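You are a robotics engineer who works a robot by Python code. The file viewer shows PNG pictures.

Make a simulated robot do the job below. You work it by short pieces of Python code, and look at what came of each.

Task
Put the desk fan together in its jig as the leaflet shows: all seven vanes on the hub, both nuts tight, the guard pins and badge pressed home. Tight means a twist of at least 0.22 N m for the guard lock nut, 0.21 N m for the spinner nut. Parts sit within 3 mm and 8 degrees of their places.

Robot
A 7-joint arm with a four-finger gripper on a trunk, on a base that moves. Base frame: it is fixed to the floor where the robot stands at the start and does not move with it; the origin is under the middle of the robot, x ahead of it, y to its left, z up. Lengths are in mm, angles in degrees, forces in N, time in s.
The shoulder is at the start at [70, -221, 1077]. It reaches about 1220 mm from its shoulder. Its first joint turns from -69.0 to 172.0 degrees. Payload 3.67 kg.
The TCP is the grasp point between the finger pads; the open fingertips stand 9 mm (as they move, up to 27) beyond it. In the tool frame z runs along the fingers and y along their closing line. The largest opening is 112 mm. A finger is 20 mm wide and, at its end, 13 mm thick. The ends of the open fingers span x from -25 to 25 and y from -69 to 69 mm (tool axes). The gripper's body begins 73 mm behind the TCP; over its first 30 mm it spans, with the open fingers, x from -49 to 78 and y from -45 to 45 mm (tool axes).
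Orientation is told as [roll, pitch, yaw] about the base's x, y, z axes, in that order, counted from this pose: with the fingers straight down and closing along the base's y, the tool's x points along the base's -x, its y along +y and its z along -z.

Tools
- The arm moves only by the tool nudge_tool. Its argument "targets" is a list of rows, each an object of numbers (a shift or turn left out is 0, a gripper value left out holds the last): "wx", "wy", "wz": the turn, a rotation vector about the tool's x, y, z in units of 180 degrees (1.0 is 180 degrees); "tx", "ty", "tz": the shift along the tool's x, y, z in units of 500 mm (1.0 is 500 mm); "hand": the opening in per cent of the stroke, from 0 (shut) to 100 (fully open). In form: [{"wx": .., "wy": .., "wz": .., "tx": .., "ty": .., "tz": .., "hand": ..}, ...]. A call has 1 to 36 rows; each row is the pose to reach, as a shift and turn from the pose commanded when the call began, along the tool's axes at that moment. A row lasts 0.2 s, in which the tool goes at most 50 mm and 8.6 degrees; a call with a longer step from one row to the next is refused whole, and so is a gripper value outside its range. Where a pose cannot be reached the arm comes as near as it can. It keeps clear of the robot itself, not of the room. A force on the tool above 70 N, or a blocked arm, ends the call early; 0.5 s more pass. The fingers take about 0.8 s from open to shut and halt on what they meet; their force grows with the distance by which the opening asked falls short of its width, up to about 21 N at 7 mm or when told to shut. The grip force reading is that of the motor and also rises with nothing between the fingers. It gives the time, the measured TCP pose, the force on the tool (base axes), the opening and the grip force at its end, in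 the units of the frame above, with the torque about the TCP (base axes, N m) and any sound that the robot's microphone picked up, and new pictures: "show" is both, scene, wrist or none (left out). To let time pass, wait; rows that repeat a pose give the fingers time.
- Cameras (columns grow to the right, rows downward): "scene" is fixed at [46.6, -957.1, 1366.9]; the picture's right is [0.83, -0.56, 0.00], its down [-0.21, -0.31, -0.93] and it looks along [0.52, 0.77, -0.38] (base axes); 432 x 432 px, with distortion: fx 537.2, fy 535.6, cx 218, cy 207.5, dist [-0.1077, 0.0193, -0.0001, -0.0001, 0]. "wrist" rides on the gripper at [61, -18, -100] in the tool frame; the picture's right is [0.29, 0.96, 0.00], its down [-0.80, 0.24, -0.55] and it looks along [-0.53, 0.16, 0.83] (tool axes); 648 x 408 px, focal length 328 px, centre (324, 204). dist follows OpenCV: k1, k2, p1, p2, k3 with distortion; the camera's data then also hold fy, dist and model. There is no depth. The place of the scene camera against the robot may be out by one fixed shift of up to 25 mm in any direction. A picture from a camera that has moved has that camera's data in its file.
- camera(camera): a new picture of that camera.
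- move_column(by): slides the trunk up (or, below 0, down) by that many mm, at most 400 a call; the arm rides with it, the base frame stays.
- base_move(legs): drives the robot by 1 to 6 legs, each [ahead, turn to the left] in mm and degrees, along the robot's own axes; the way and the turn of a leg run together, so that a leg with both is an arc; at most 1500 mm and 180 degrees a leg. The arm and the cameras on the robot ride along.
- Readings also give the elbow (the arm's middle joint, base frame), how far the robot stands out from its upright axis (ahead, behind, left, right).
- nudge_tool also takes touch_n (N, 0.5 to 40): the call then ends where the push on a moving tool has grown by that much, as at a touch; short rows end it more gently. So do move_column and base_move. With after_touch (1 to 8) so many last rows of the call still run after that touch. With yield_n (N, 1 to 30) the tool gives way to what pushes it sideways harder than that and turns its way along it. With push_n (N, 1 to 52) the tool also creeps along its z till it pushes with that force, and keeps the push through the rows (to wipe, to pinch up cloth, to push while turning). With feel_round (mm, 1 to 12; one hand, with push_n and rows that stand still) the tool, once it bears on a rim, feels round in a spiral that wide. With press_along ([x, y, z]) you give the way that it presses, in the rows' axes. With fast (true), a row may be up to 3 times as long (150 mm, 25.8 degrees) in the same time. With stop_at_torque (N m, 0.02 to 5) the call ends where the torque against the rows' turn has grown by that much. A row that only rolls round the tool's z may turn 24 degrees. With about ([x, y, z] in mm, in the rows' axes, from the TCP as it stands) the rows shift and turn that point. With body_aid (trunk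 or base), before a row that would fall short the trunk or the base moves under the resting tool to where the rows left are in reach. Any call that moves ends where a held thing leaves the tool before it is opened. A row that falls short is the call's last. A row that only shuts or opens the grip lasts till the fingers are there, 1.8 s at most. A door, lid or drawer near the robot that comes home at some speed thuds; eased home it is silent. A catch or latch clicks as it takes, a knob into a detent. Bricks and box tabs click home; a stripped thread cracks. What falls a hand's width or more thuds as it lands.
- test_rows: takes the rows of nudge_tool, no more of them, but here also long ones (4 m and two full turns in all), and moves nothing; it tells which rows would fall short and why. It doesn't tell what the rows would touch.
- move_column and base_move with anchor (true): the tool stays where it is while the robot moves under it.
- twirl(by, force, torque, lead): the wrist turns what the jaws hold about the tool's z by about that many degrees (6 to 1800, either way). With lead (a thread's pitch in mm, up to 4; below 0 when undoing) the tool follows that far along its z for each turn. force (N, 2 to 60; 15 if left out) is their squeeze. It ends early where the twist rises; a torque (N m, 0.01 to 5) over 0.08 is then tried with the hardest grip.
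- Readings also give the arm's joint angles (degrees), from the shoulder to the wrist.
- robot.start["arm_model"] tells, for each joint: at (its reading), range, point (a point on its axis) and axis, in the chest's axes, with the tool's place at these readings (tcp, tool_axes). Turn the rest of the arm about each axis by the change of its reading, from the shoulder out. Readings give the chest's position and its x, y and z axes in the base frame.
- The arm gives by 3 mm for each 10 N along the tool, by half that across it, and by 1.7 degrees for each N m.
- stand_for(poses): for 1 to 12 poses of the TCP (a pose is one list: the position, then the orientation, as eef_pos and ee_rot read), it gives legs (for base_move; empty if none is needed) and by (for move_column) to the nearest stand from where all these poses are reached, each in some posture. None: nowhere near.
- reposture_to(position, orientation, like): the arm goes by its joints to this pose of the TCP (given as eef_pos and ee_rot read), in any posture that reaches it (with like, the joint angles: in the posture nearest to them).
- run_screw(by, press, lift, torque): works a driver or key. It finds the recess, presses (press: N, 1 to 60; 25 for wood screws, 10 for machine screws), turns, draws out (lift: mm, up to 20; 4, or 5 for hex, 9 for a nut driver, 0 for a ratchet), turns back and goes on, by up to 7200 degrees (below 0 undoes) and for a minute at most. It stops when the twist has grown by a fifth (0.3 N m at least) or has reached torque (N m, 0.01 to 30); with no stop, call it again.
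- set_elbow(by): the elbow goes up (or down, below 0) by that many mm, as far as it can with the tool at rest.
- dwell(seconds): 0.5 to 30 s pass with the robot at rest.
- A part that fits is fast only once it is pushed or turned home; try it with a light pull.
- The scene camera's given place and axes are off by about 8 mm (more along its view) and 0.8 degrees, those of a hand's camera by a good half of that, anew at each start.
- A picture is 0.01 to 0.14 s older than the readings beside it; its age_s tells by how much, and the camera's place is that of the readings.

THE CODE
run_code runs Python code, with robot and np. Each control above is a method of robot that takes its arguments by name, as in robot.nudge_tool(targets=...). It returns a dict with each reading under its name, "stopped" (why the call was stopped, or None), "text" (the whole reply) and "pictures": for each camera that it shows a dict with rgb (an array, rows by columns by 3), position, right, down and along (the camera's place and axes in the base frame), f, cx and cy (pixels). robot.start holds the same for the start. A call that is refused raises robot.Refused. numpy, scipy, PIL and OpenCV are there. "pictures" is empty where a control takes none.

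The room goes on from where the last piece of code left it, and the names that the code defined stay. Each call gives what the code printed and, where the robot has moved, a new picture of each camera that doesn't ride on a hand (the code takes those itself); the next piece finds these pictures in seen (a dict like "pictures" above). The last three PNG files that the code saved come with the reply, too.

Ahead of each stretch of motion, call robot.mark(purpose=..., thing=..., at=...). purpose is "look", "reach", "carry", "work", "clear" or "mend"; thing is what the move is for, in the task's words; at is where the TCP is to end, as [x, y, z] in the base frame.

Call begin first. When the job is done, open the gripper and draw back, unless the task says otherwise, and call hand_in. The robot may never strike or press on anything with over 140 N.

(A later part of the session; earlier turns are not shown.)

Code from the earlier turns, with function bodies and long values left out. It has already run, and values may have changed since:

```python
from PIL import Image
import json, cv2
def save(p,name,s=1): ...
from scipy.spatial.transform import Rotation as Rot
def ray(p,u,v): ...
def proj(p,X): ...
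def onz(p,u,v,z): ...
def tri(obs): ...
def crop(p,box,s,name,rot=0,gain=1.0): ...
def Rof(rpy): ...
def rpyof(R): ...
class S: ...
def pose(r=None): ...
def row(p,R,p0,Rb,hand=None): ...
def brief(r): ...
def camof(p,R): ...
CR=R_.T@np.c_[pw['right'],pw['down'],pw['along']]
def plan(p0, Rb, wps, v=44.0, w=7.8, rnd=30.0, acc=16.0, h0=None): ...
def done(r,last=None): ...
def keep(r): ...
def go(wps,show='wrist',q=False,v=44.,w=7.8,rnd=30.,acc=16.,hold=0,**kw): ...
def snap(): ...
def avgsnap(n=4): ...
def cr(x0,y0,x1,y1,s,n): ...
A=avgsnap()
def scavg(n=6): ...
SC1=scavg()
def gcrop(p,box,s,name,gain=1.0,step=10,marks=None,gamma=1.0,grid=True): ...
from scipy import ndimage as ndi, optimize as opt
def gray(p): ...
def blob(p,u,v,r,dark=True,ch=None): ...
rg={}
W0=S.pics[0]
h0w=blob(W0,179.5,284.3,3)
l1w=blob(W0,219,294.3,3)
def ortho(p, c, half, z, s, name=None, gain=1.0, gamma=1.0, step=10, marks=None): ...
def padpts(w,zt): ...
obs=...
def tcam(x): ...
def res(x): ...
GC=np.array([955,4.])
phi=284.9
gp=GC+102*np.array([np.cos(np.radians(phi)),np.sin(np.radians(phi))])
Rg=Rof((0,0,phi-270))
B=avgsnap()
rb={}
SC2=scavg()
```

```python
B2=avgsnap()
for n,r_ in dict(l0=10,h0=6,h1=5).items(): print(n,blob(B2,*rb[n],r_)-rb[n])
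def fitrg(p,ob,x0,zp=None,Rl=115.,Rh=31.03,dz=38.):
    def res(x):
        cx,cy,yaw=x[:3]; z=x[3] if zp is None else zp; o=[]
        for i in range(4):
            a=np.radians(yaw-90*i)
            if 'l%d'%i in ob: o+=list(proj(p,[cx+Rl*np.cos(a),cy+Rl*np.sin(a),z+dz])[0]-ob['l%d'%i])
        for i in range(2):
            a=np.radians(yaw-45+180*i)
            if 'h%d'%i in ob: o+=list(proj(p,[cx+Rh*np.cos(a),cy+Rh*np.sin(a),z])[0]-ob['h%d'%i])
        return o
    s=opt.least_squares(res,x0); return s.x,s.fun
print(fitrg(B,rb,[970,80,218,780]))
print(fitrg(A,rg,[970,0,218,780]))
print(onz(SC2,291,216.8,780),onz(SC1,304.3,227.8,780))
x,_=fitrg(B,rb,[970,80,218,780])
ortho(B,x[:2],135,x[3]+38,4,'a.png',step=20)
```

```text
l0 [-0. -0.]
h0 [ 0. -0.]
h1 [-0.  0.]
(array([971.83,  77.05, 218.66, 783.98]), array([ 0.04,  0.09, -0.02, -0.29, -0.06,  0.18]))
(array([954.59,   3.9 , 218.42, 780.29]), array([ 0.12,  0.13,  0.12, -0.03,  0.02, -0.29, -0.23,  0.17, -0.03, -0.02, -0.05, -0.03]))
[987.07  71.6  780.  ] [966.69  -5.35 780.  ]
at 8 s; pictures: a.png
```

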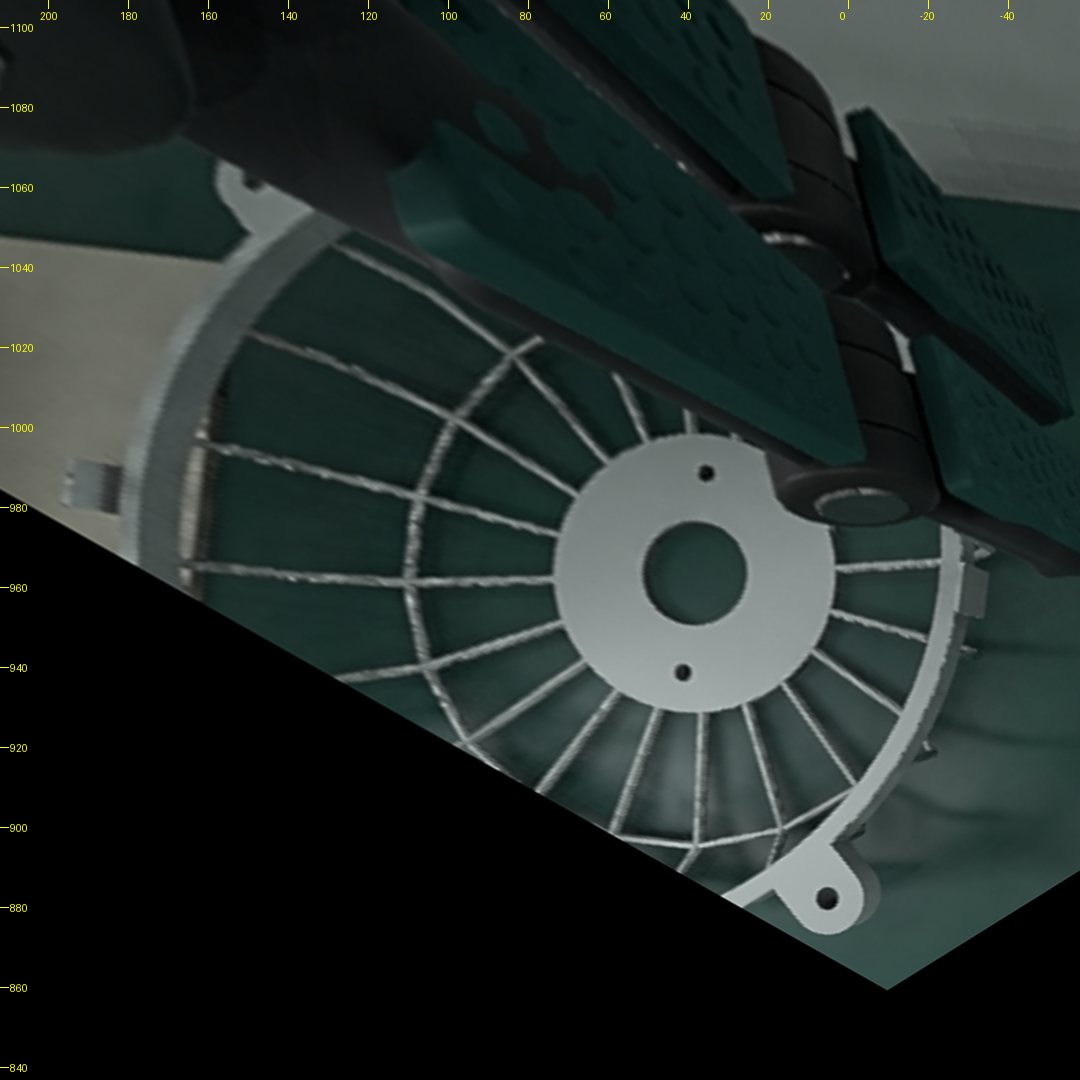

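```python
GC=np.array([971.,75.])
gp=GC+101*np.array([np.cos(np.radians(phi)),np.sin(np.radians(phi))])
robot.mark(purpose='reach',thing='rear guard',at=[gp[0],gp[1],836])
r=go([((gp[0],gp[1],872),Rg,28)])
C=avgsnap()
crop(C,(0,0,648,408),2.4,'a.png',gain=1.1)
```

```text
t 9.5 pos [997.2, -24.8, 871.8] rot [0.2, 0.0, 15.1] F [0.5, 0.2, -0.2] M [-0.01, 0.0, 0.02] w 31.9 gf 0.1 stop: None
   > joints allow a turn about the tool's z of: [340.0, -10.0]
   q [98.5, 9.0, 70.3, 46.4, 109.0, 82.8, -160.3] elbow [586.6, -271.5, 1140.3] chest z 1076.6
at 9 s; pictures: scene, a.png
```

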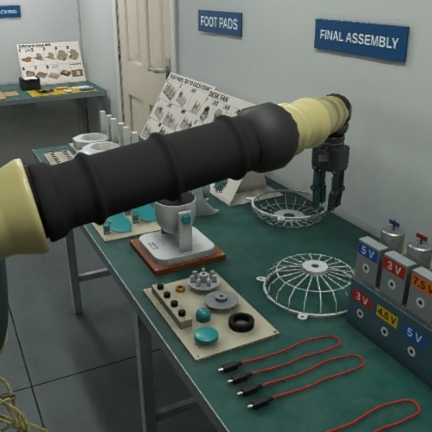

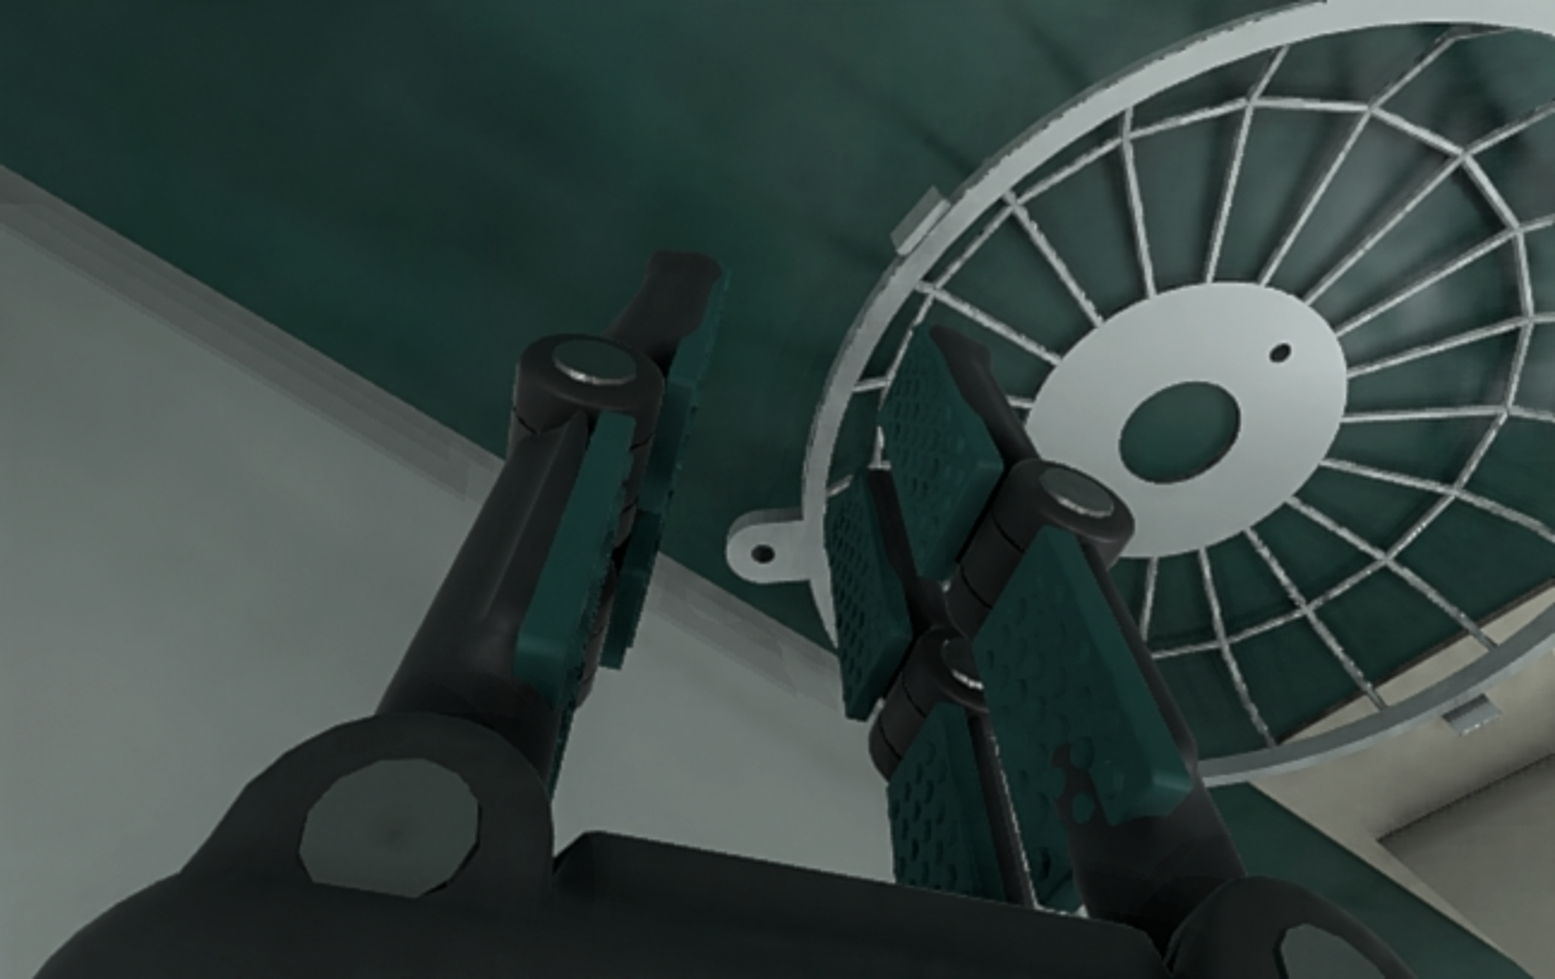

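```python
for p in S.pics:
    ct=p['tR'].T@(p['position']-p['tp']); cr_=p['tR'].T@np.c_[p['right'],p['down'],p['along']]
    print(p['i'],ct,np.degrees(Rot.from_matrix(cr_@CR.T).as_rotvec()))
CT0=np.array([61.3,-18.4,-99.8])
S.he=np.zeros(6)
def toolof(p):
    Rc=np.c_[p['right'],p['down'],p['along']]; U,_,Vt=np.linalg.svd(Rc@CR.T); Rt=U@Vt
    return np.array(p['position'])-Rt@CT0,Rt
def cc(p,he=None,dp=None):
    he=S.he if he is None else he
    if 'T' not in p: p['T']=toolof(p)
    t,Rt=p['T']
    if dp is not None: t=t+dp[:3]; Rt=Rot.from_rotvec(np.radians(dp[3:6])).as_matrix()@Rt
    Rm=Rt@Rot.from_rotvec(np.radians(he[3:6])).as_matrix()@CR
    return dict(rgb=p['rgb'],position=t+Rt@(CT0+he[:3]),right=Rm[:,0],down=Rm[:,1],along=Rm[:,2],f=328.2,cx=S.cxy[0],cy=S.cxy[1])
S.cxy=(323.5,203.5)
def circ(c,r,z,a0=0,a1=360,n=72):
    a=np.radians(np.linspace(a0,a1,n,endpoint=(a1-a0)<360))
    return np.c_[c[0]+r*np.cos(a),c[1]+r*np.sin(a),np.full(n,float(z))]
def edges(p,uv,nr,rad=4,pol=0,ch=None,thr=6):
    # search along normals nr for the strongest step; pol=+1: brighter along the normal
    g=gray(p) if ch is None else ch
    t=np.arange(-rad-1,rad+1.01,0.25); tg=np.c_[-nr[:,1],nr[:,0]]
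    prof=0
    for k in(-1,0,1):
        U=uv[:,0,None]+nr[:,0,None]*t+k*tg[:,0,None]; V=uv[:,1,None]+nr[:,1,None]*t+k*tg[:,1,None]
        prof=prof+ndi.map_coordinates(g,[V,U],order=1,mode='nearest')/3
    d=ndi.gaussian_filter1d(prof,2.5,axis=1,order=1)*4
    d=np.abs(d) if pol==0 else d*pol
    d[:,:4]=0; d[:,-4:]=0
    k=d.argmax(1); i=np.arange(len(k)); k=np.clip(k,1,len(t)-2)
    a,b,c=d[i,k-1],d[i,k],d[i,k+1]; off=np.where(a-2*b+c<0,0.5*(a-c)/np.minimum(a-2*b+c,-1e-9),0)
    s=t[k]+0.25*off
    ok=(b>thr)&(k>4)&(k<len(t)-5)&(uv[:,0]>3)&(uv[:,0]<g.shape[1]-4)&(uv[:,1]>3)&(uv[:,1]<g.shape[0]-4)
    return uv+nr*s[:,None],ok
def circedges(cam,c,r,z,a0=0,a1=360,n=72,rad=4,pol=0,ch=None,thr=6):
    X=circ(c,r,z,a0,a1,n); uv=proj(cam,X)
    a=np.arctan2(X[:,1]-c[1],X[:,0]-c[0]); T=np.c_[-np.sin(a),np.cos(a),0*a]; N=np.c_[np.cos(a),np.sin(a),0*a]
    tg=proj(cam,X+0.1*T)-uv; tg/=np.linalg.norm(tg,axis=1)[:,None]; nr=np.c_[-tg[:,1],tg[:,0]]
    nr*=np.sign(((proj(cam,X+0.1*N)-uv)*nr).sum(1))[:,None]
    e,ok=edges(cam,uv,nr,rad,pol,ch,thr); return e[ok]
def backz(cam,e,z):
    e=np.atleast_2d(e)
    d=cam['along']+((e[:,0]-cam['cx'])/cam['f'])[:,None]*cam['right']+((e[:,1]-cam['cy'])/cam['f'])[:,None]*cam['down']
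    k=(z-cam['position'][2])/d[:,2]
    return cam['position']+d*k[:,None],k/cam['f']
def circres(cam,e,c,r,z):
    X,sc_=backz(cam,e,z); return (np.hypot(X[:,0]-c[0],X[:,1]-c[1])-r)/sc_
rc={}
for n,(u,v,r_) in dict(l3=(763,553,7),h0=(1280,352,7)).items(): rc[n]=blob(C,u/2.4,v/2.4,r_)
print(rc, tri([(B,*rb['h0']),(C,*rc['h0'])]))
cC=cc(C)
c=(971.8,77); 
gcrop(C,(290,0,648,340),4,'a.png',marks=[(proj(cC,circ(c,r_,z)),(255,0,0)) for r_,z in((15.8,784),(43,784),(99.5,822),(104.7,822))],step=20)
```

```text
0 [ 62.27 -20.4  -99.49] [-0. -0.  0.]
1 [  61.49  -18.   -100.7 ] [-0.06  0.15  0.11]
2 [  61.49  -18.   -100.7 ] [-0.06  0.15  0.11]
3 [ 61.5  -18.67 -98.81] [0.04 0.09 0.02]
4 [ 61.5  -18.67 -98.81] [0.04 0.09 0.02]
5 [  61.86  -18.61 -100.42] [0.01 0.09 0.11]
6 [  62.1   -18.75 -100.52] [0.03 0.04 0.11]
7 [  62.1   -18.75 -100.52] [0.03 0.04 0.11]
8 [  62.11  -17.17 -100.36] [0.06 0.17 0.08]
9 [  62.11  -17.17 -100.36] [0.06 0.17 0.08]
{'l3': array([317.71, 230.46]), 'h0': array([533.12, 146.68])} (array([944.92, 149.31, 718.25]), [0.64, 0.64])
at 9 s; pictures: a.png
```

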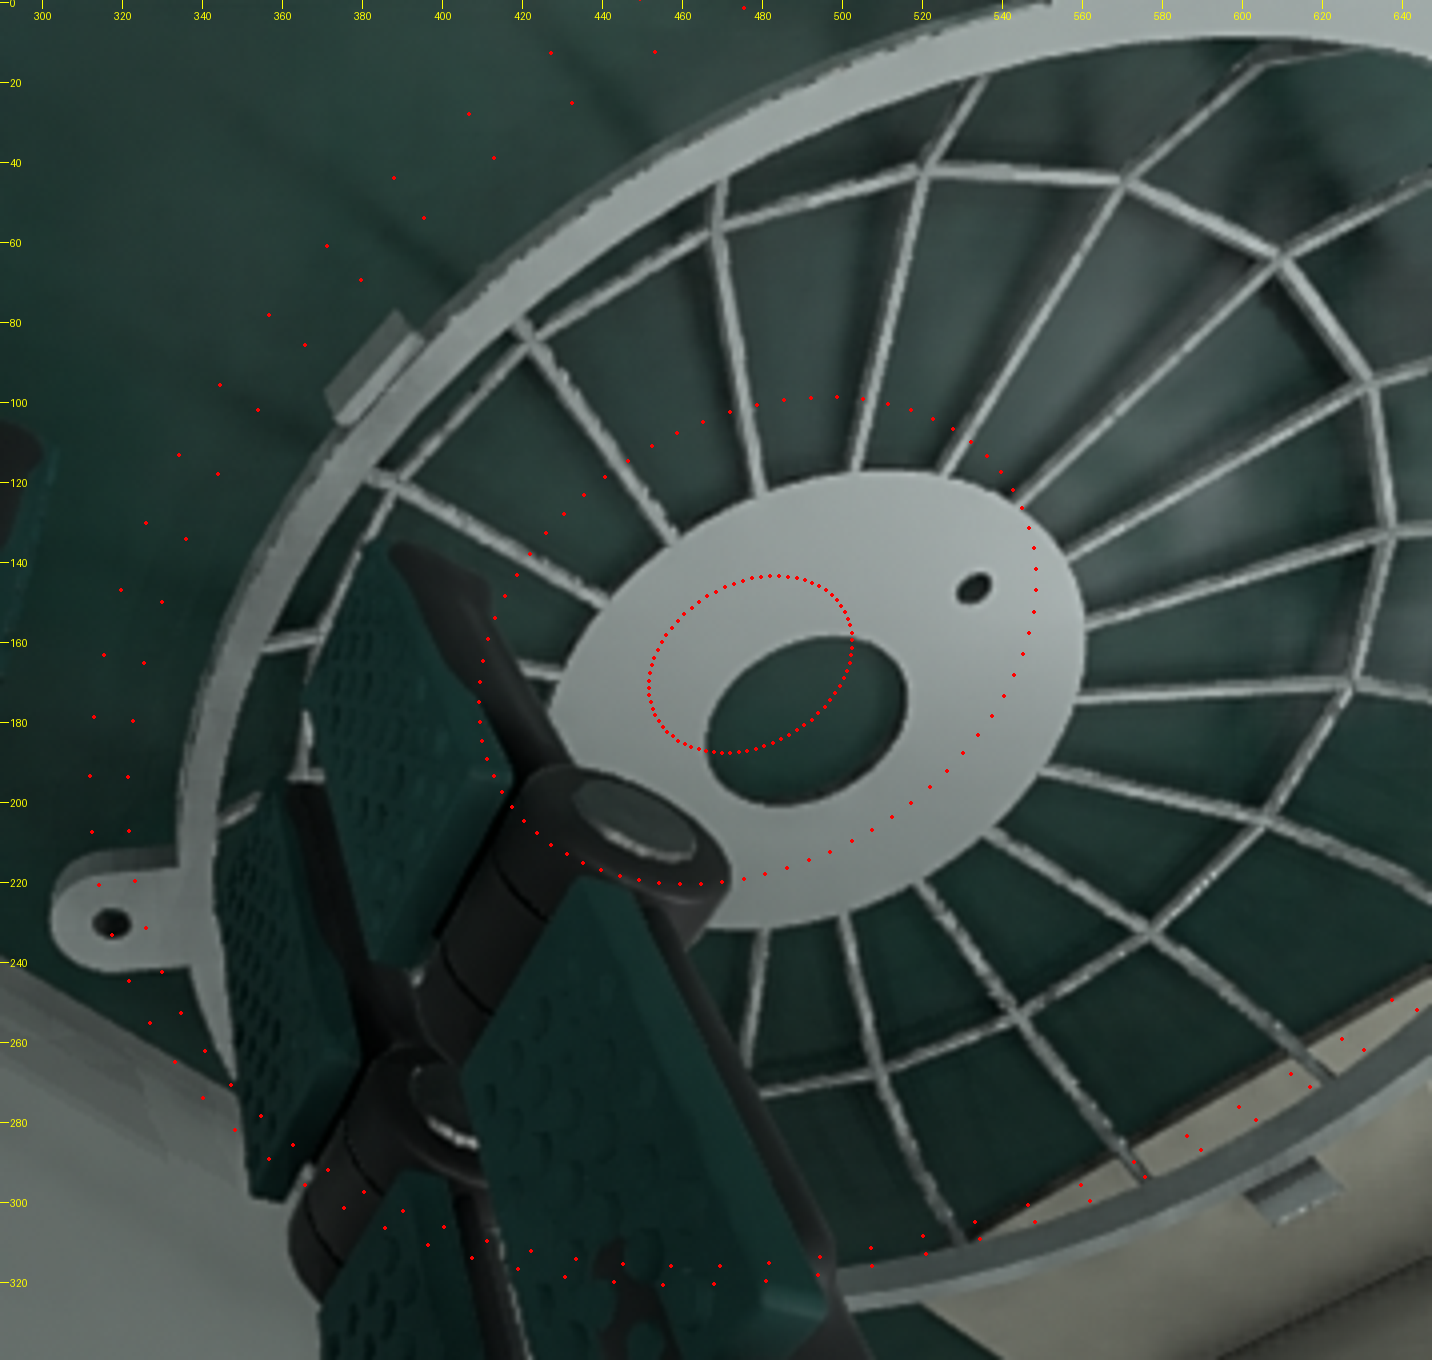

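```python
print(fitrg(C,rc,[975,90,218,784],zp=784))
r=robot.dwell(seconds=1.0); S.r=r; brief(r)
C2=avgsnap()
rc2={n:blob(C2,*rc[n],7) for n in rc}; print(rc2,rc)
SC3=scavg()
print(blob(SC2,291,216.8,7),blob(SC3,289,215,7),blob(SC1,304.3,227.8,7))
gcrop(SC3,(240,125,385,260),8,'a.png',1.2)
```

```text
(array([974.14,  92.4 , 217.62, 784.  ]), array([-0.89,  0.31,  0.95,  0.09]))
t 10.5 pos [997.3, -24.7, 872.0] rot [0.2, 0.0, 15.1] F [0.2, 0.4, 0.0] M [0.03, 0.02, 0.0] w 31.9 gf 0.1 stop: None
   > mean force: [-0.02, -0.28, 0.05]
   q [98.5, 9.0, 70.3, 46.5, 109.0, 82.8, -160.3] elbow [586.6, -271.5, 1140.3] chest z 1076.6
{'l3': array([317.49, 229.87]), 'h0': array([532.8 , 146.27])} {'l3': array([317.71, 230.46]), 'h0': array([533.12, 146.68])}
[291.41 214.72] [288.71 213.18] [304.49 228.73]
at 10 s; pictures: scene, a.png
```

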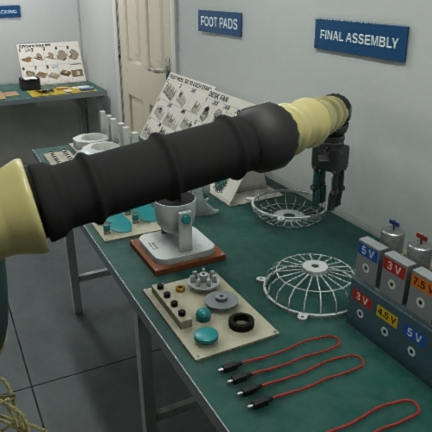

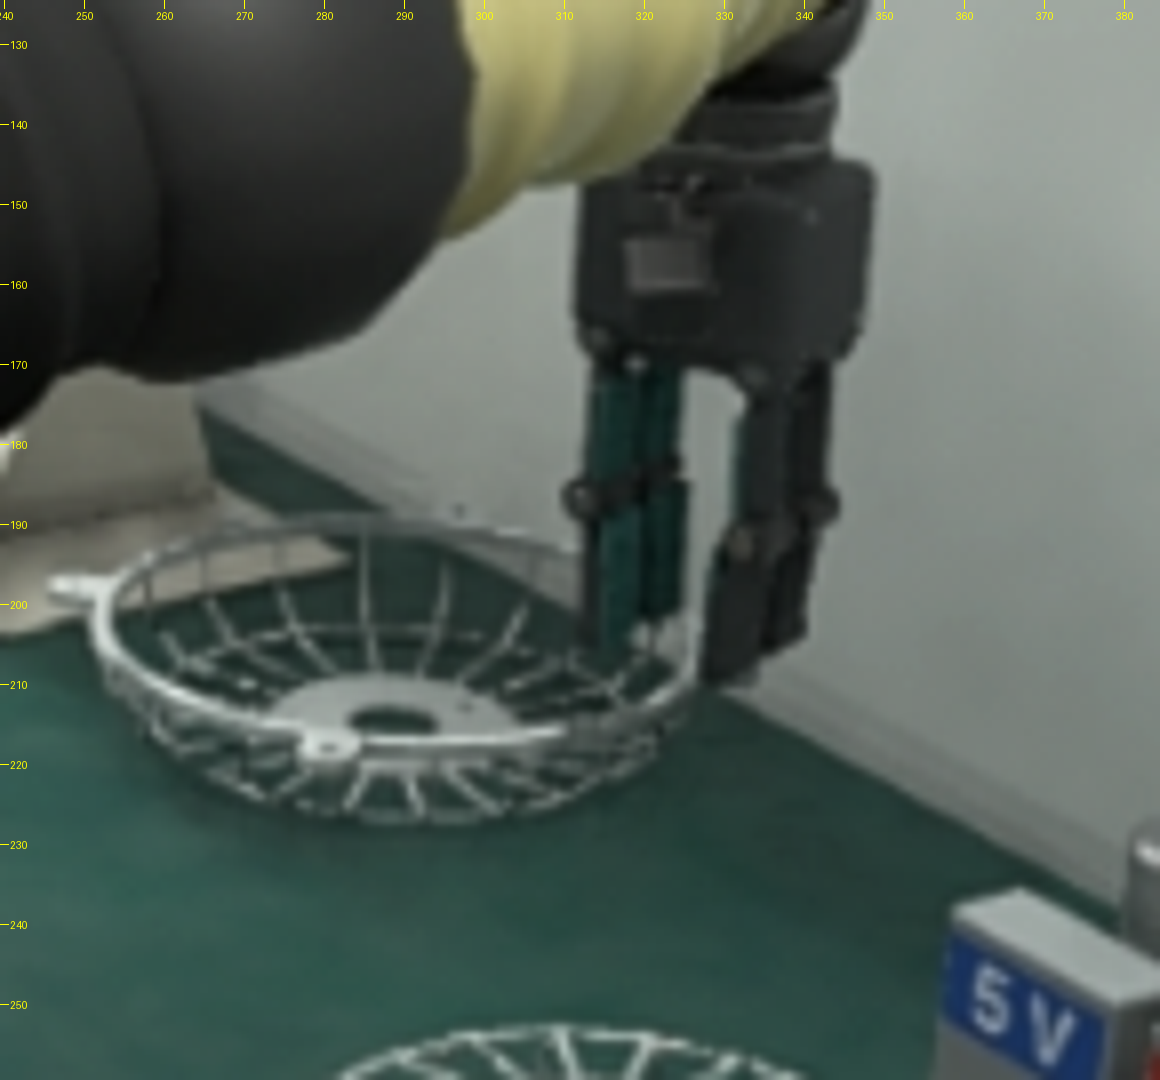

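```python
def fitcirc(cam,c,r,z,pol,a0=0,a1=360,n=90,rads=(5,3,2),ch=None,thr=6,fixr=False,mask=None):
    c=np.array(c[:2],float)
    for rad in rads:
        e=circedges(cam,c,r,z,a0,a1,n,rad,pol,ch,thr)
        if mask is not None: e=e[mask(e)]
        f=(lambda x:circres(cam,e,x[:2],r,z)) if fixr else (lambda x:circres(cam,e,x[:2],x[2],z))
        s=opt.least_squares(f,[*c] if fixr else [*c,r],loss='cauchy',f_scale=0.4)
        c=s.x[:2]; r=r if fixr else s.x[2]
    k=np.abs(s.fun)<0.8
    return c,r,e[k],float(np.sqrt(np.mean(s.fun[k]**2))) if k.any() else 9,len(e)
E={}
for nm,p,c,z in (('A',A,(954.6,3.9),780.3),('B',B,(971.8,77),784),('C',C2,(974.1,92.4),784),('W0',W0,(954.6,3.9),780.3)):
    cam=cc(p)
    for k,r_,zz,pol in(('hole',15.8,z,1),('plate',43,z,-1),('ri',99.5,z+38,1),('ro',104.7,z+38,-1)):
        try:
            cf,rf,e,rms,n=fitcirc(cam,c,r_,zz,pol,rads=(3,2,2),n=150)
            print(nm,k,cf,round(rf,2),len(e),n,round(rms,2)); E[nm,k]=e
        except Exception as ex: print(nm,k,ex)
gcrop(C2,(290,0,648,340),4,'a.png',marks=[(E['C',k],c_) for k,c_ in zip(('hole','plate','ri','ro'),('red','red','blue','yellow'))],step=20)
gcrop(A,(190,60,440,290),5,'b.png',marks=[(E['A',k],c_) for k,c_ in zip(('hole','plate','ri','ro'),('red','red','blue','yellow'))],step=20)
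```

```text
A hole [955.11   4.69] 15.87 150 150 0.12
A plate [955.19   4.72] 43.35 150 150 0.14
A ri [955.28   4.58] 99.97 137 142 0.25
A ro [954.91   4.69] 105.22 132 136 0.27
B hole [971.88  77.85] 16.06 150 150 0.08
B plate [972.02  77.92] 43.27 133 137 0.29
B ri [972.59  77.55] 100.5 46 61 0.31
B ro [972.44  77.41] 105.5 28 32 0.38
C hole [974.32  92.56] 16.01 150 150 0.09
C plate [974.54  92.64] 43.04 114 117 0.2
C ri [974.36  92.5 ] 99.62 65 73 0.3
C ro [974.08  92.54] 104.53 46 51 0.33
W0 hole [956.73   6.07] 15.08 107 107 0.12
W0 plate [955.84   6.41] 42.84 88 100 0.26
W0 ri [959.02   4.27] 101.51 47 47 0.19
W0 ro [959.14   4.59] 108.4 37 45 0.23
at 10 s; pictures: a.png, b.png
```

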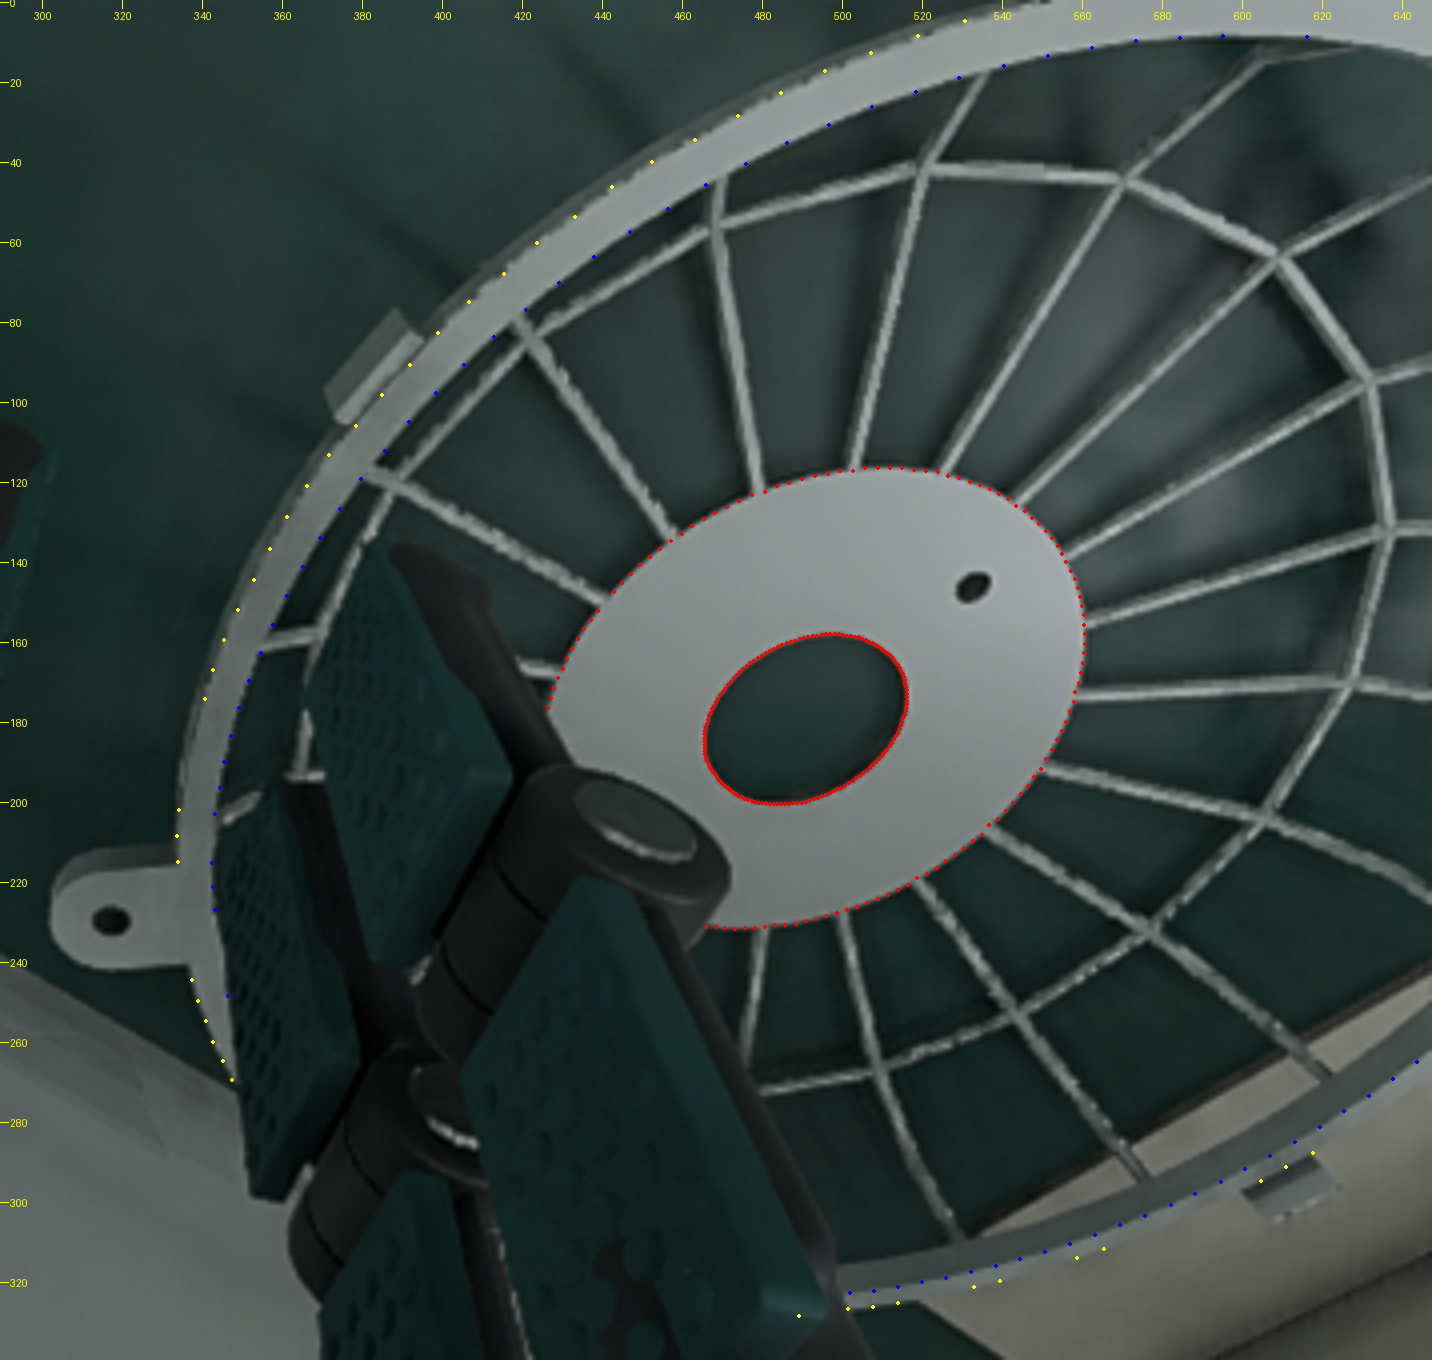

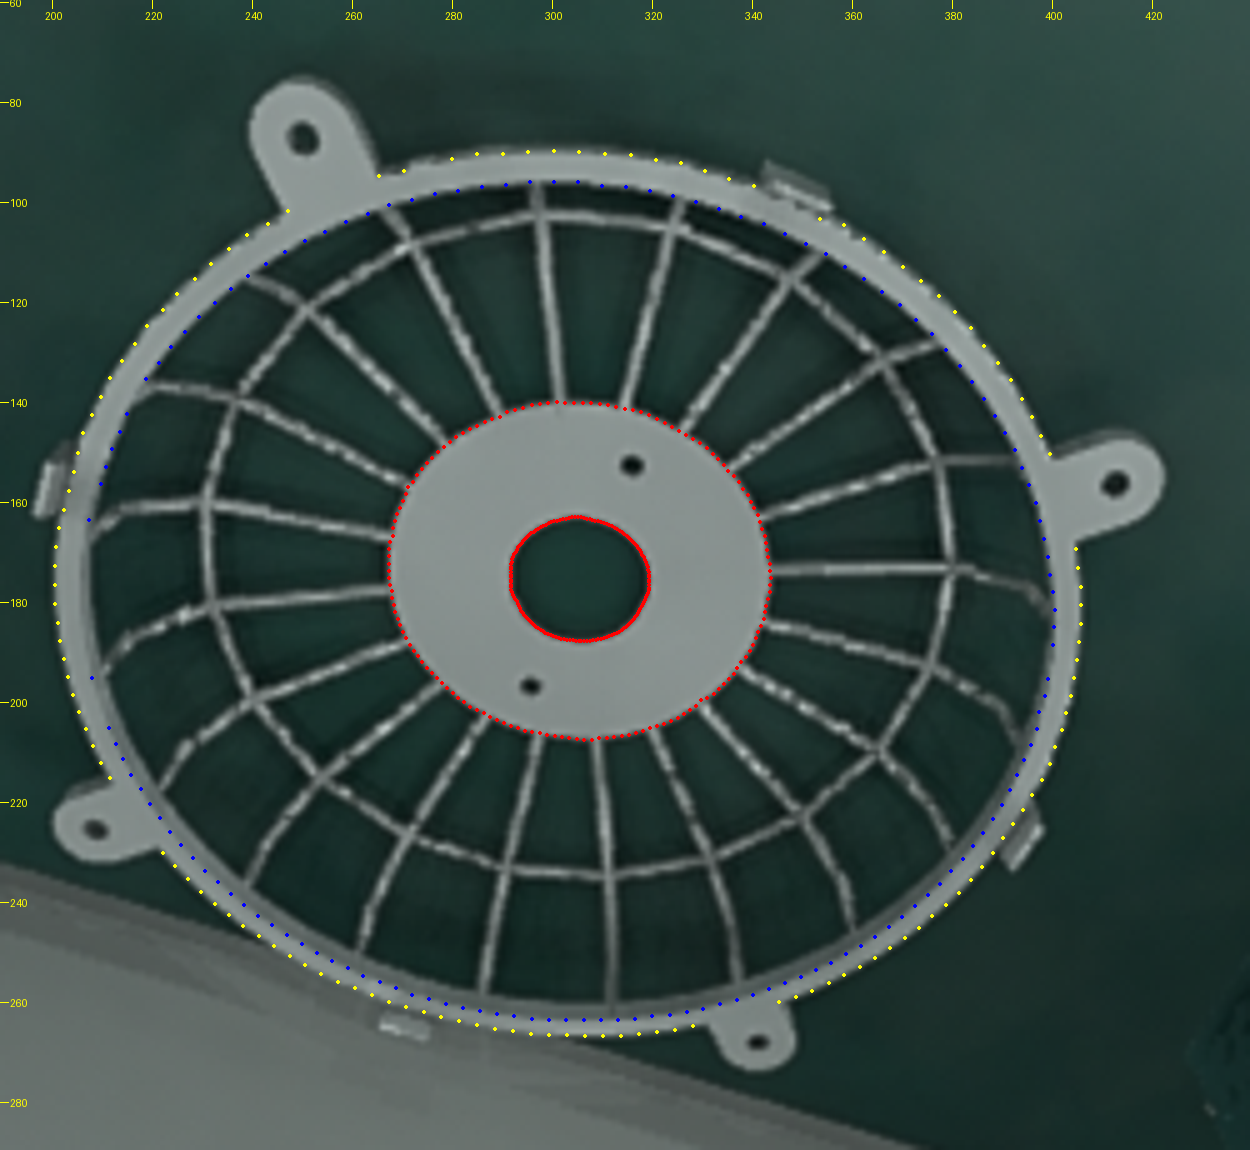

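```python
class BA:
    def __init__(s): s.x0=[];s.idx={};s.terms=[];s.pri=[]
    def var(s,n,v,sig=None):
        v=np.atleast_1d(np.array(v,float))
        if n in s.idx: return
        s.idx[n]=slice(len(s.x0),len(s.x0)+len(v)); s.x0+=list(v)
        if sig is not None: s.pri.append((n,v.copy(),np.array(sig,float)))
    def get(s,x):
        return {n:(x[i] if i.stop-i.start>1 else x[i][0]) for n,i in s.idx.items()}
    def f(s,x):
        V=s.get(x); V['_c']={}
        return np.concatenate([np.ravel(t(V)) for t in s.terms]+[np.ravel((V[n]-v)/sg) for n,v,sg in s.pri])
    def solve(s,show=None):
        r=opt.least_squares(s.f,s.x0,loss='soft_l1',f_scale=2.0,x_scale='jac'); s.r=r; s.x0=list(r.x)
        sd=np.sqrt(np.abs(np.diag(np.linalg.pinv(r.jac.T@r.jac)))); s.V=s.get(r.x); s.sd=s.get(sd)
        for n in (show if show is not None else s.idx): print(n,np.round(s.V[n],2),'+-',np.round(s.sd[n],2))
        print('cost',round(2*r.cost,1),'n',len(r.fun)); return s.V
    def cam(s,p,sig=(.3,.3,.3,.04,.04,.04)):
        n='d%d'%p['i']; s.var(n,np.zeros(6),sig)
        def g(V):
            if n not in V['_c']: V['_c'][n]=cc(p,V['he'],V[n])
            return V['_c'][n]
        return g
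    def circle(s,p,e,fn,pol=0,sig=0.2,neff=12):
        if len(e)<4: return
        g=s.cam(p); e=e[::max(1,len(e)//40)]; k=np.sqrt(min(1,neff/len(e)))/sig
        s.terms.append(lambda V:(circres(g(V),e,*fn(V))+pol*V['bias'])*k)
    def point(s,p,uv,fn,sig=0.3):
        g=s.cam(p); uv=np.array(uv,float); s.terms.append(lambda V:(proj(g(V),fn(V))[0]-uv)/sig)
def pol2(c,r,a,z): return np.array([c[0]+r*np.cos(np.radians(a)),c[1]+r*np.sin(np.radians(a)),z])
def toolcam(he):
    Rm=Rot.from_rotvec(np.radians(he[3:6])).as_matrix()@CR
    return dict(position=CT0+he[:3],right=Rm[:,0],down=Rm[:,1],along=Rm[:,2],f=328.2,cx=S.cxy[0],cy=S.cxy[1])
ba=BA(); ba.var('he',np.zeros(6),[3,3,3,.4,.4,.4]); ba.var('bias',0.1,0.2)
for n,v in dict(hole=16,plate=43,ri=100,ro=105,dz=38,Rl=115,Rh=31,zp=783).items(): ba.var(n,v)
for st,v in (('g0',[955,4.7,218.4]),('g1',[972,78,218.4]),('g2',[974.3,92.5,218])): ba.var(st,v)
for nm,p,st,ob in (('A',A,'g0',rg),('B',B,'g1',rb),('C',C2,'g2',rc2),('W0',W0,'g0',dict(h0=h0w,l1=l1w))):
    for k,pol,up in(('hole',1,0),('plate',-1,0),('ri',1,1),('ro',-1,1)):
        if nm!='W0': ba.circle(p,E[nm,k],lambda V,k=k,st=st,up=up:(V[st][:2],V[k],V['zp']+up*V['dz']),pol)
    for n,uv in ob.items():
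        if n[0]=='l': ba.point(p,uv,lambda V,st=st,i=int(n[1]):pol2(V[st],V['Rl'],V[st][2]-90*i,V['zp']+V['dz']))
        if n[0]=='h': ba.point(p,uv,lambda V,st=st,i=int(n[1]):pol2(V[st],V['Rh'],V[st][2]-45+180*i,V['zp']))
names=[n for n in ba.idx if not (n[0]=='d' and n[1].isdigit())]
V=ba.solve(names)
ba.var('fa',25,1);ba.var('fb',5,1);ba.var('fzt',9,.7);ba.var('fhw',56,.5)
def fing(V):
    c=toolcam(V['he']); return [(proj(c,[eval(xn,dict(a=V['fa'],b=V['fb'])),s_*V['fhw'],V['fzt']])[0]-uv)/1.2 for s_,xn,k,uv in obs if k==0]
ba.terms.append(fing)
V=ba.solve(names+['fa','fb','fzt','fhw']); print(np.array(fing(V)).T)
```

```text
he [-0.08  0.09  0.01  0.46  0.12  0.18] +- [3.   3.   3.   0.04 0.04 0.1 ]
bias 0.2 +- 0.06
hole 16.02 +- 0.07
plate 42.6 +- 0.14
ri 99.02 +- 0.3
ro 103.79 +- 0.32
dz 37.53 +- 0.12
Rl 113.94 +- 0.35
Rh 30.71 +- 0.14
zp 783.32 +- 3.1
g0 [952.59   1.35 218.36] +- [3.08 3.06 0.13]
g1 [972.27  74.56 218.14] +- [3.04 3.09 0.13]
g2 [974.76  90.7  217.88] +- [3.03 3.06 0.16]
cost 159.3 n 634
he [ 5.07 -1.31 -0.07  0.45  0.12  0.22] +- [0.61 0.27 1.14 0.04 0.04 0.09]
bias 0.2 +- 0.06
hole 16.01 +- 0.07
plate 42.59 +- 0.14
ri 98.98 +- 0.29
ro 103.74 +- 0.31
dz 37.51 +- 0.12
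Rl 113.89 +- 0.35
Rh 30.7 +- 0.14
zp 783.52 +- 1.36
g0 [947.37  -0.21 218.32] +- [0.9  0.5  0.12]
g1 [967.77  71.76 218.11] +- [0.68 0.77 0.13]
g2 [970.22  87.94 217.84] +- [0.65 0.63 0.15]
fa 25.14 +- 0.35
fb 5.09 +- 0.27
fzt 9.0 +- 0.68
fhw 55.83 +- 0.47
cost 166.8 n 654
[[ 0.45 -0.27 -0.26  0.09  0.    0.19 -0.26  0.  ]
 [-0.3   0.1   0.58 -1.75 -0.28  0.82 -0.13  0.54]]
at 10 s; pictures: none, as the robot has not moved
```

```python
S.he=V['he'].copy()
def vplane(cam,c,ang,r0,r1,z0,z1,s,name,gain=1.0,gamma=1.0,step=5):
    from PIL import ImageDraw
    nr=int((r1-r0)*s); nz=int((z1-z0)*s); ii,jj=np.mgrid[0:nz,0:nr]
    Z=z1-(ii+.5)/s; Rr=r0+(jj+.5)/s; a=np.radians(ang)
    uv=proj(cam,np.c_[c[0]+Rr.ravel()*np.cos(a),c[1]+Rr.ravel()*np.sin(a),Z.ravel()]).reshape(nz,nr,2).astype(np.float32)
    im=cv2.remap(cam['rgb'],uv[...,0],uv[...,1],cv2.INTER_CUBIC)
    I=Image.fromarray(np.clip(255*(im.astype(float)*gain/255)**gamma,0,255).astype(np.uint8)); d=ImageDraw.Draw(I)
    for z in range(int(np.ceil(z0/step))*step,int(z1),step):
        y=(z1-z)*s; d.line([(0,y),(8,y)],fill='yellow'); d.text((10,y-5),str(z),fill='yellow')
    for r_ in range(int(np.ceil(r0/step))*step,int(r1),step):
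        x=(r_-r0)*s; d.line([(x,0),(x,8)],fill='yellow'); d.text((x-6,10),str(r_),fill='yellow')
    I.save(name)
vplane(cc(B),V['g1'],V['g1'][2]-36,40,125,775,835,12,'a.png')
vplane(cc(A),V['g0'],V['g0'][2]+54,40,125,775,835,12,'b.png')
# finger tip depth at this opening
tc=toolcam(S.he)
uv=proj(tc,padpts(31.9,26))
gcrop(C2,(200,90,480,340),5,'c.png',1.6,marks=[(uv,(255,0,0))],gamma=0.7)
```

```text
at 10 s; pictures: a.png, b.png, c.png
```

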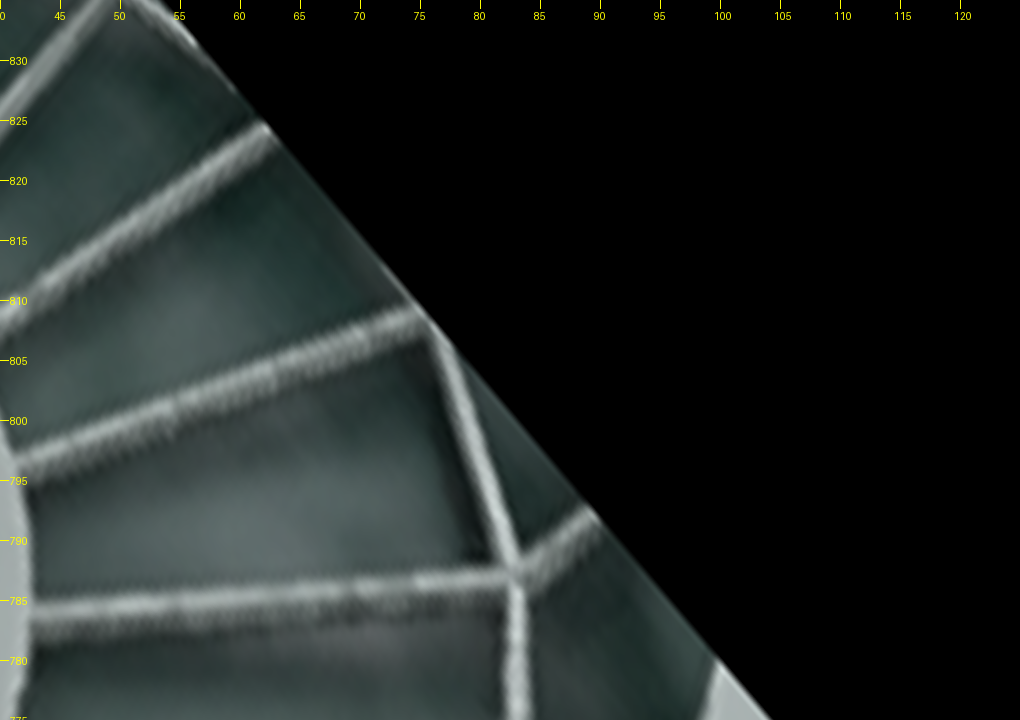

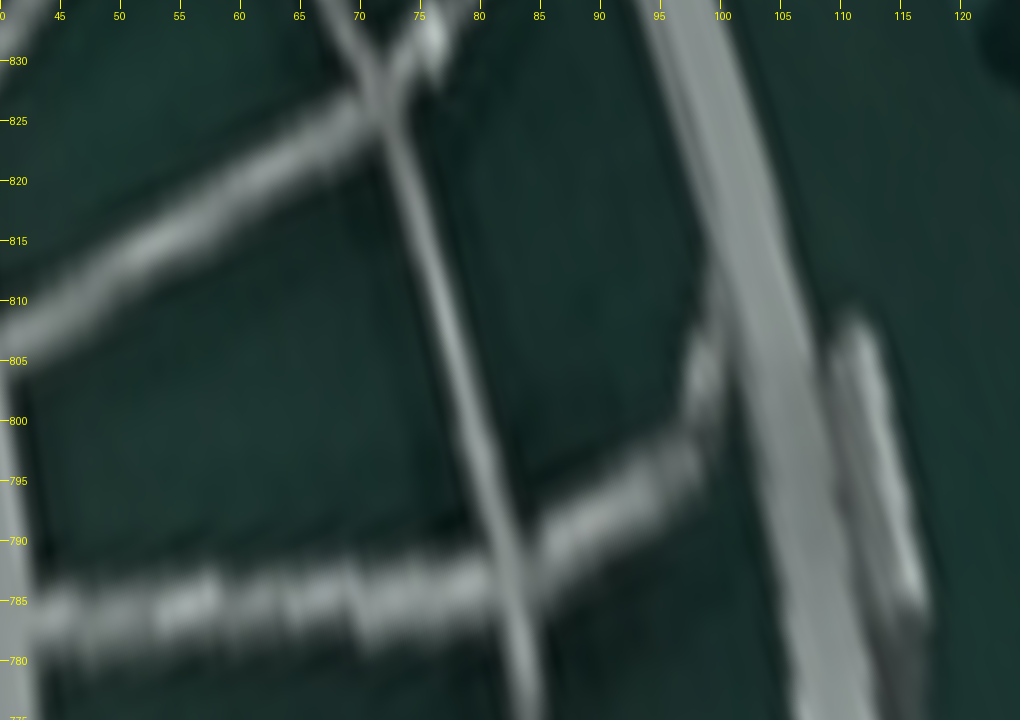

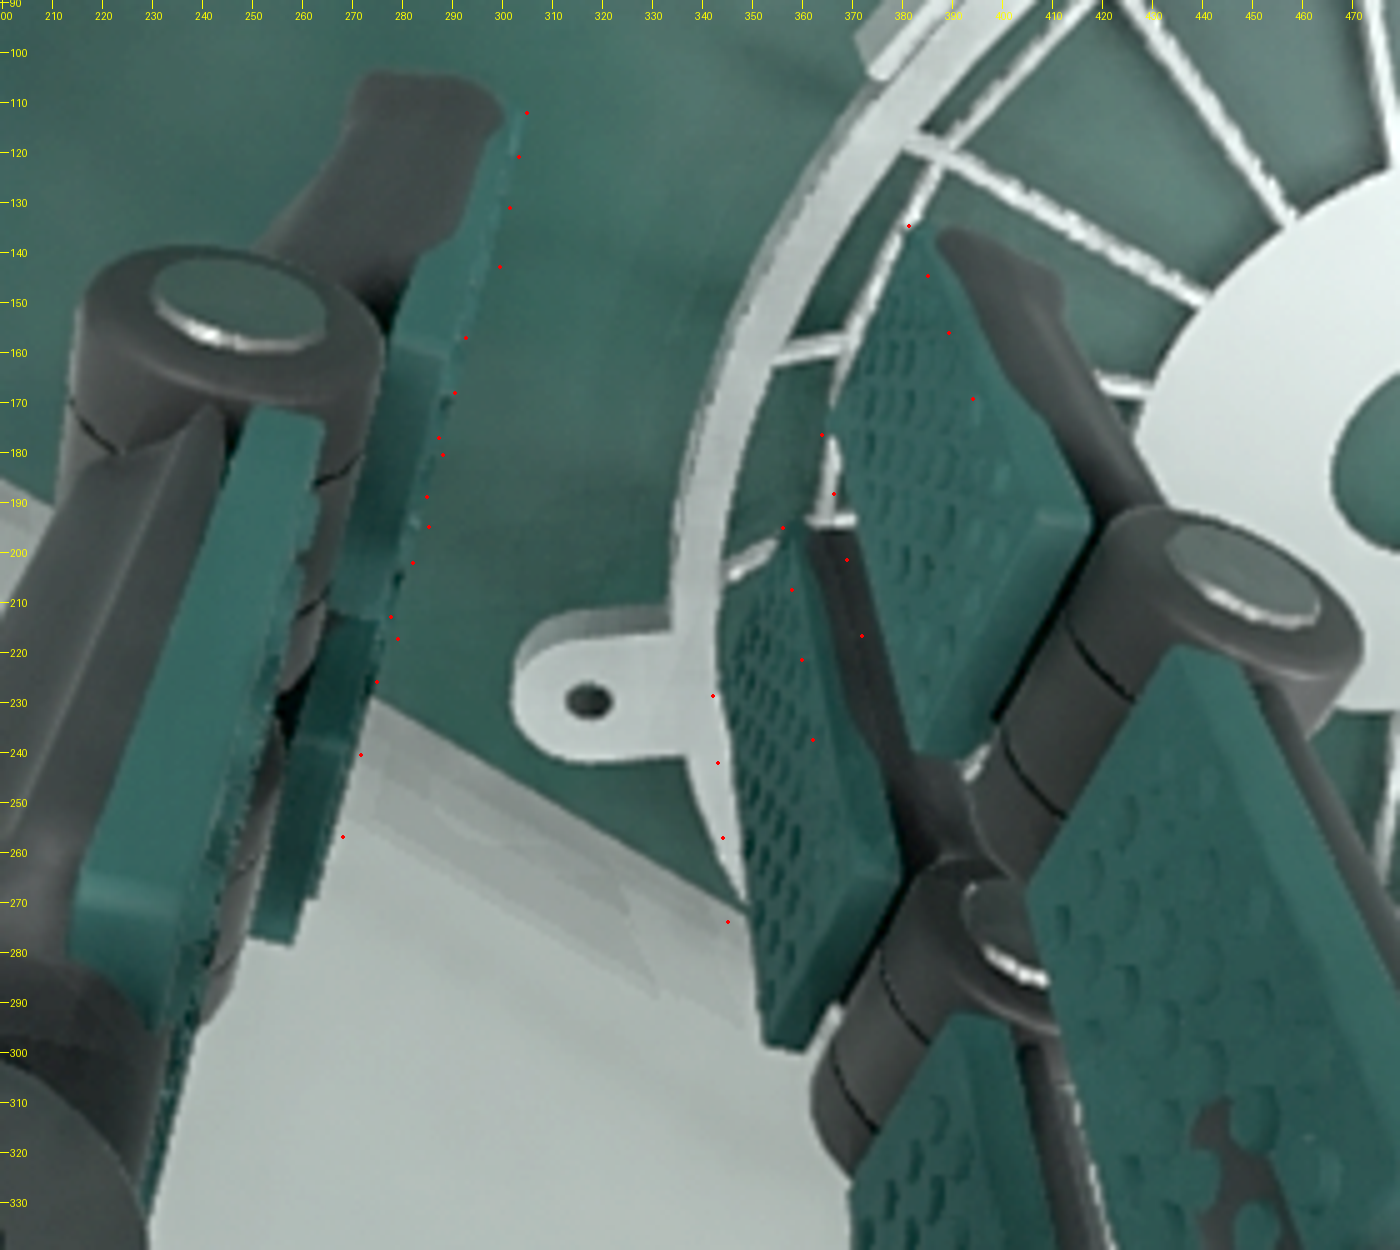

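```python
def true(p=None):
    p=p or S.w; t,R=toolof(p); return t,R
def st(p=None):
    t,R=true(p); print('true',t,rpyof(R),'cmd',S.cp,rpyof(S.cR))
st(C2); 
for p in (B,C): print(true(p)[0],rpyof(true(p)[1]))
phi=284.5; g2=V['g2']; gp=pol2(g2,99.85,phi,836); Rg=Rof((0,0,phi-270))
off=true(C2)[0]-S.cp; print(off)
robot.mark(purpose='reach',thing='rear guard',at=list(gp))
r=go([(gp+[0,-1,24]-off,Rg),(gp-off,Rg)],v=20,acc=10,rnd=8,touch_n=6)
st()
D=S.w
crop(D,(0,0,648,408),2.4,'a.png',gain=1.1)
```

```text
true [995.95 -23.93 872.31] [ 0.15  0.13 15.03] cmd [996.97 -22.6  872.  ] [ 0.   0.  14.9]
[981.92 -95.21 885.87] [ 0.07  0.14 15.09]
[995.88 -24.07 872.16] [ 0.14  0.17 15.02]
[-1.02 -1.33  0.31]
t 12.7 pos [997.3, -10.4, 836.4] rot [0.2, 0.0, 14.6] F [0.2, -0.8, 0.8] M [-0.02, -0.02, 0.01] w 31.9 gf 0.0 stop: None
   > joints allow a turn about the tool's z of: [340.0, -10.0]
   q [96.3, 7.5, 70.0, 45.2, 108.3, 81.0, -159.4] elbow [585.9, -253.9, 1124.7] chest z 1076.6
true [996.33  -9.12 836.37] [ 0.24  0.1  14.56] cmd [996.24  -7.4  835.69] [ 0.   0.  14.5]
at 13 s; pictures: scene, a.png
```

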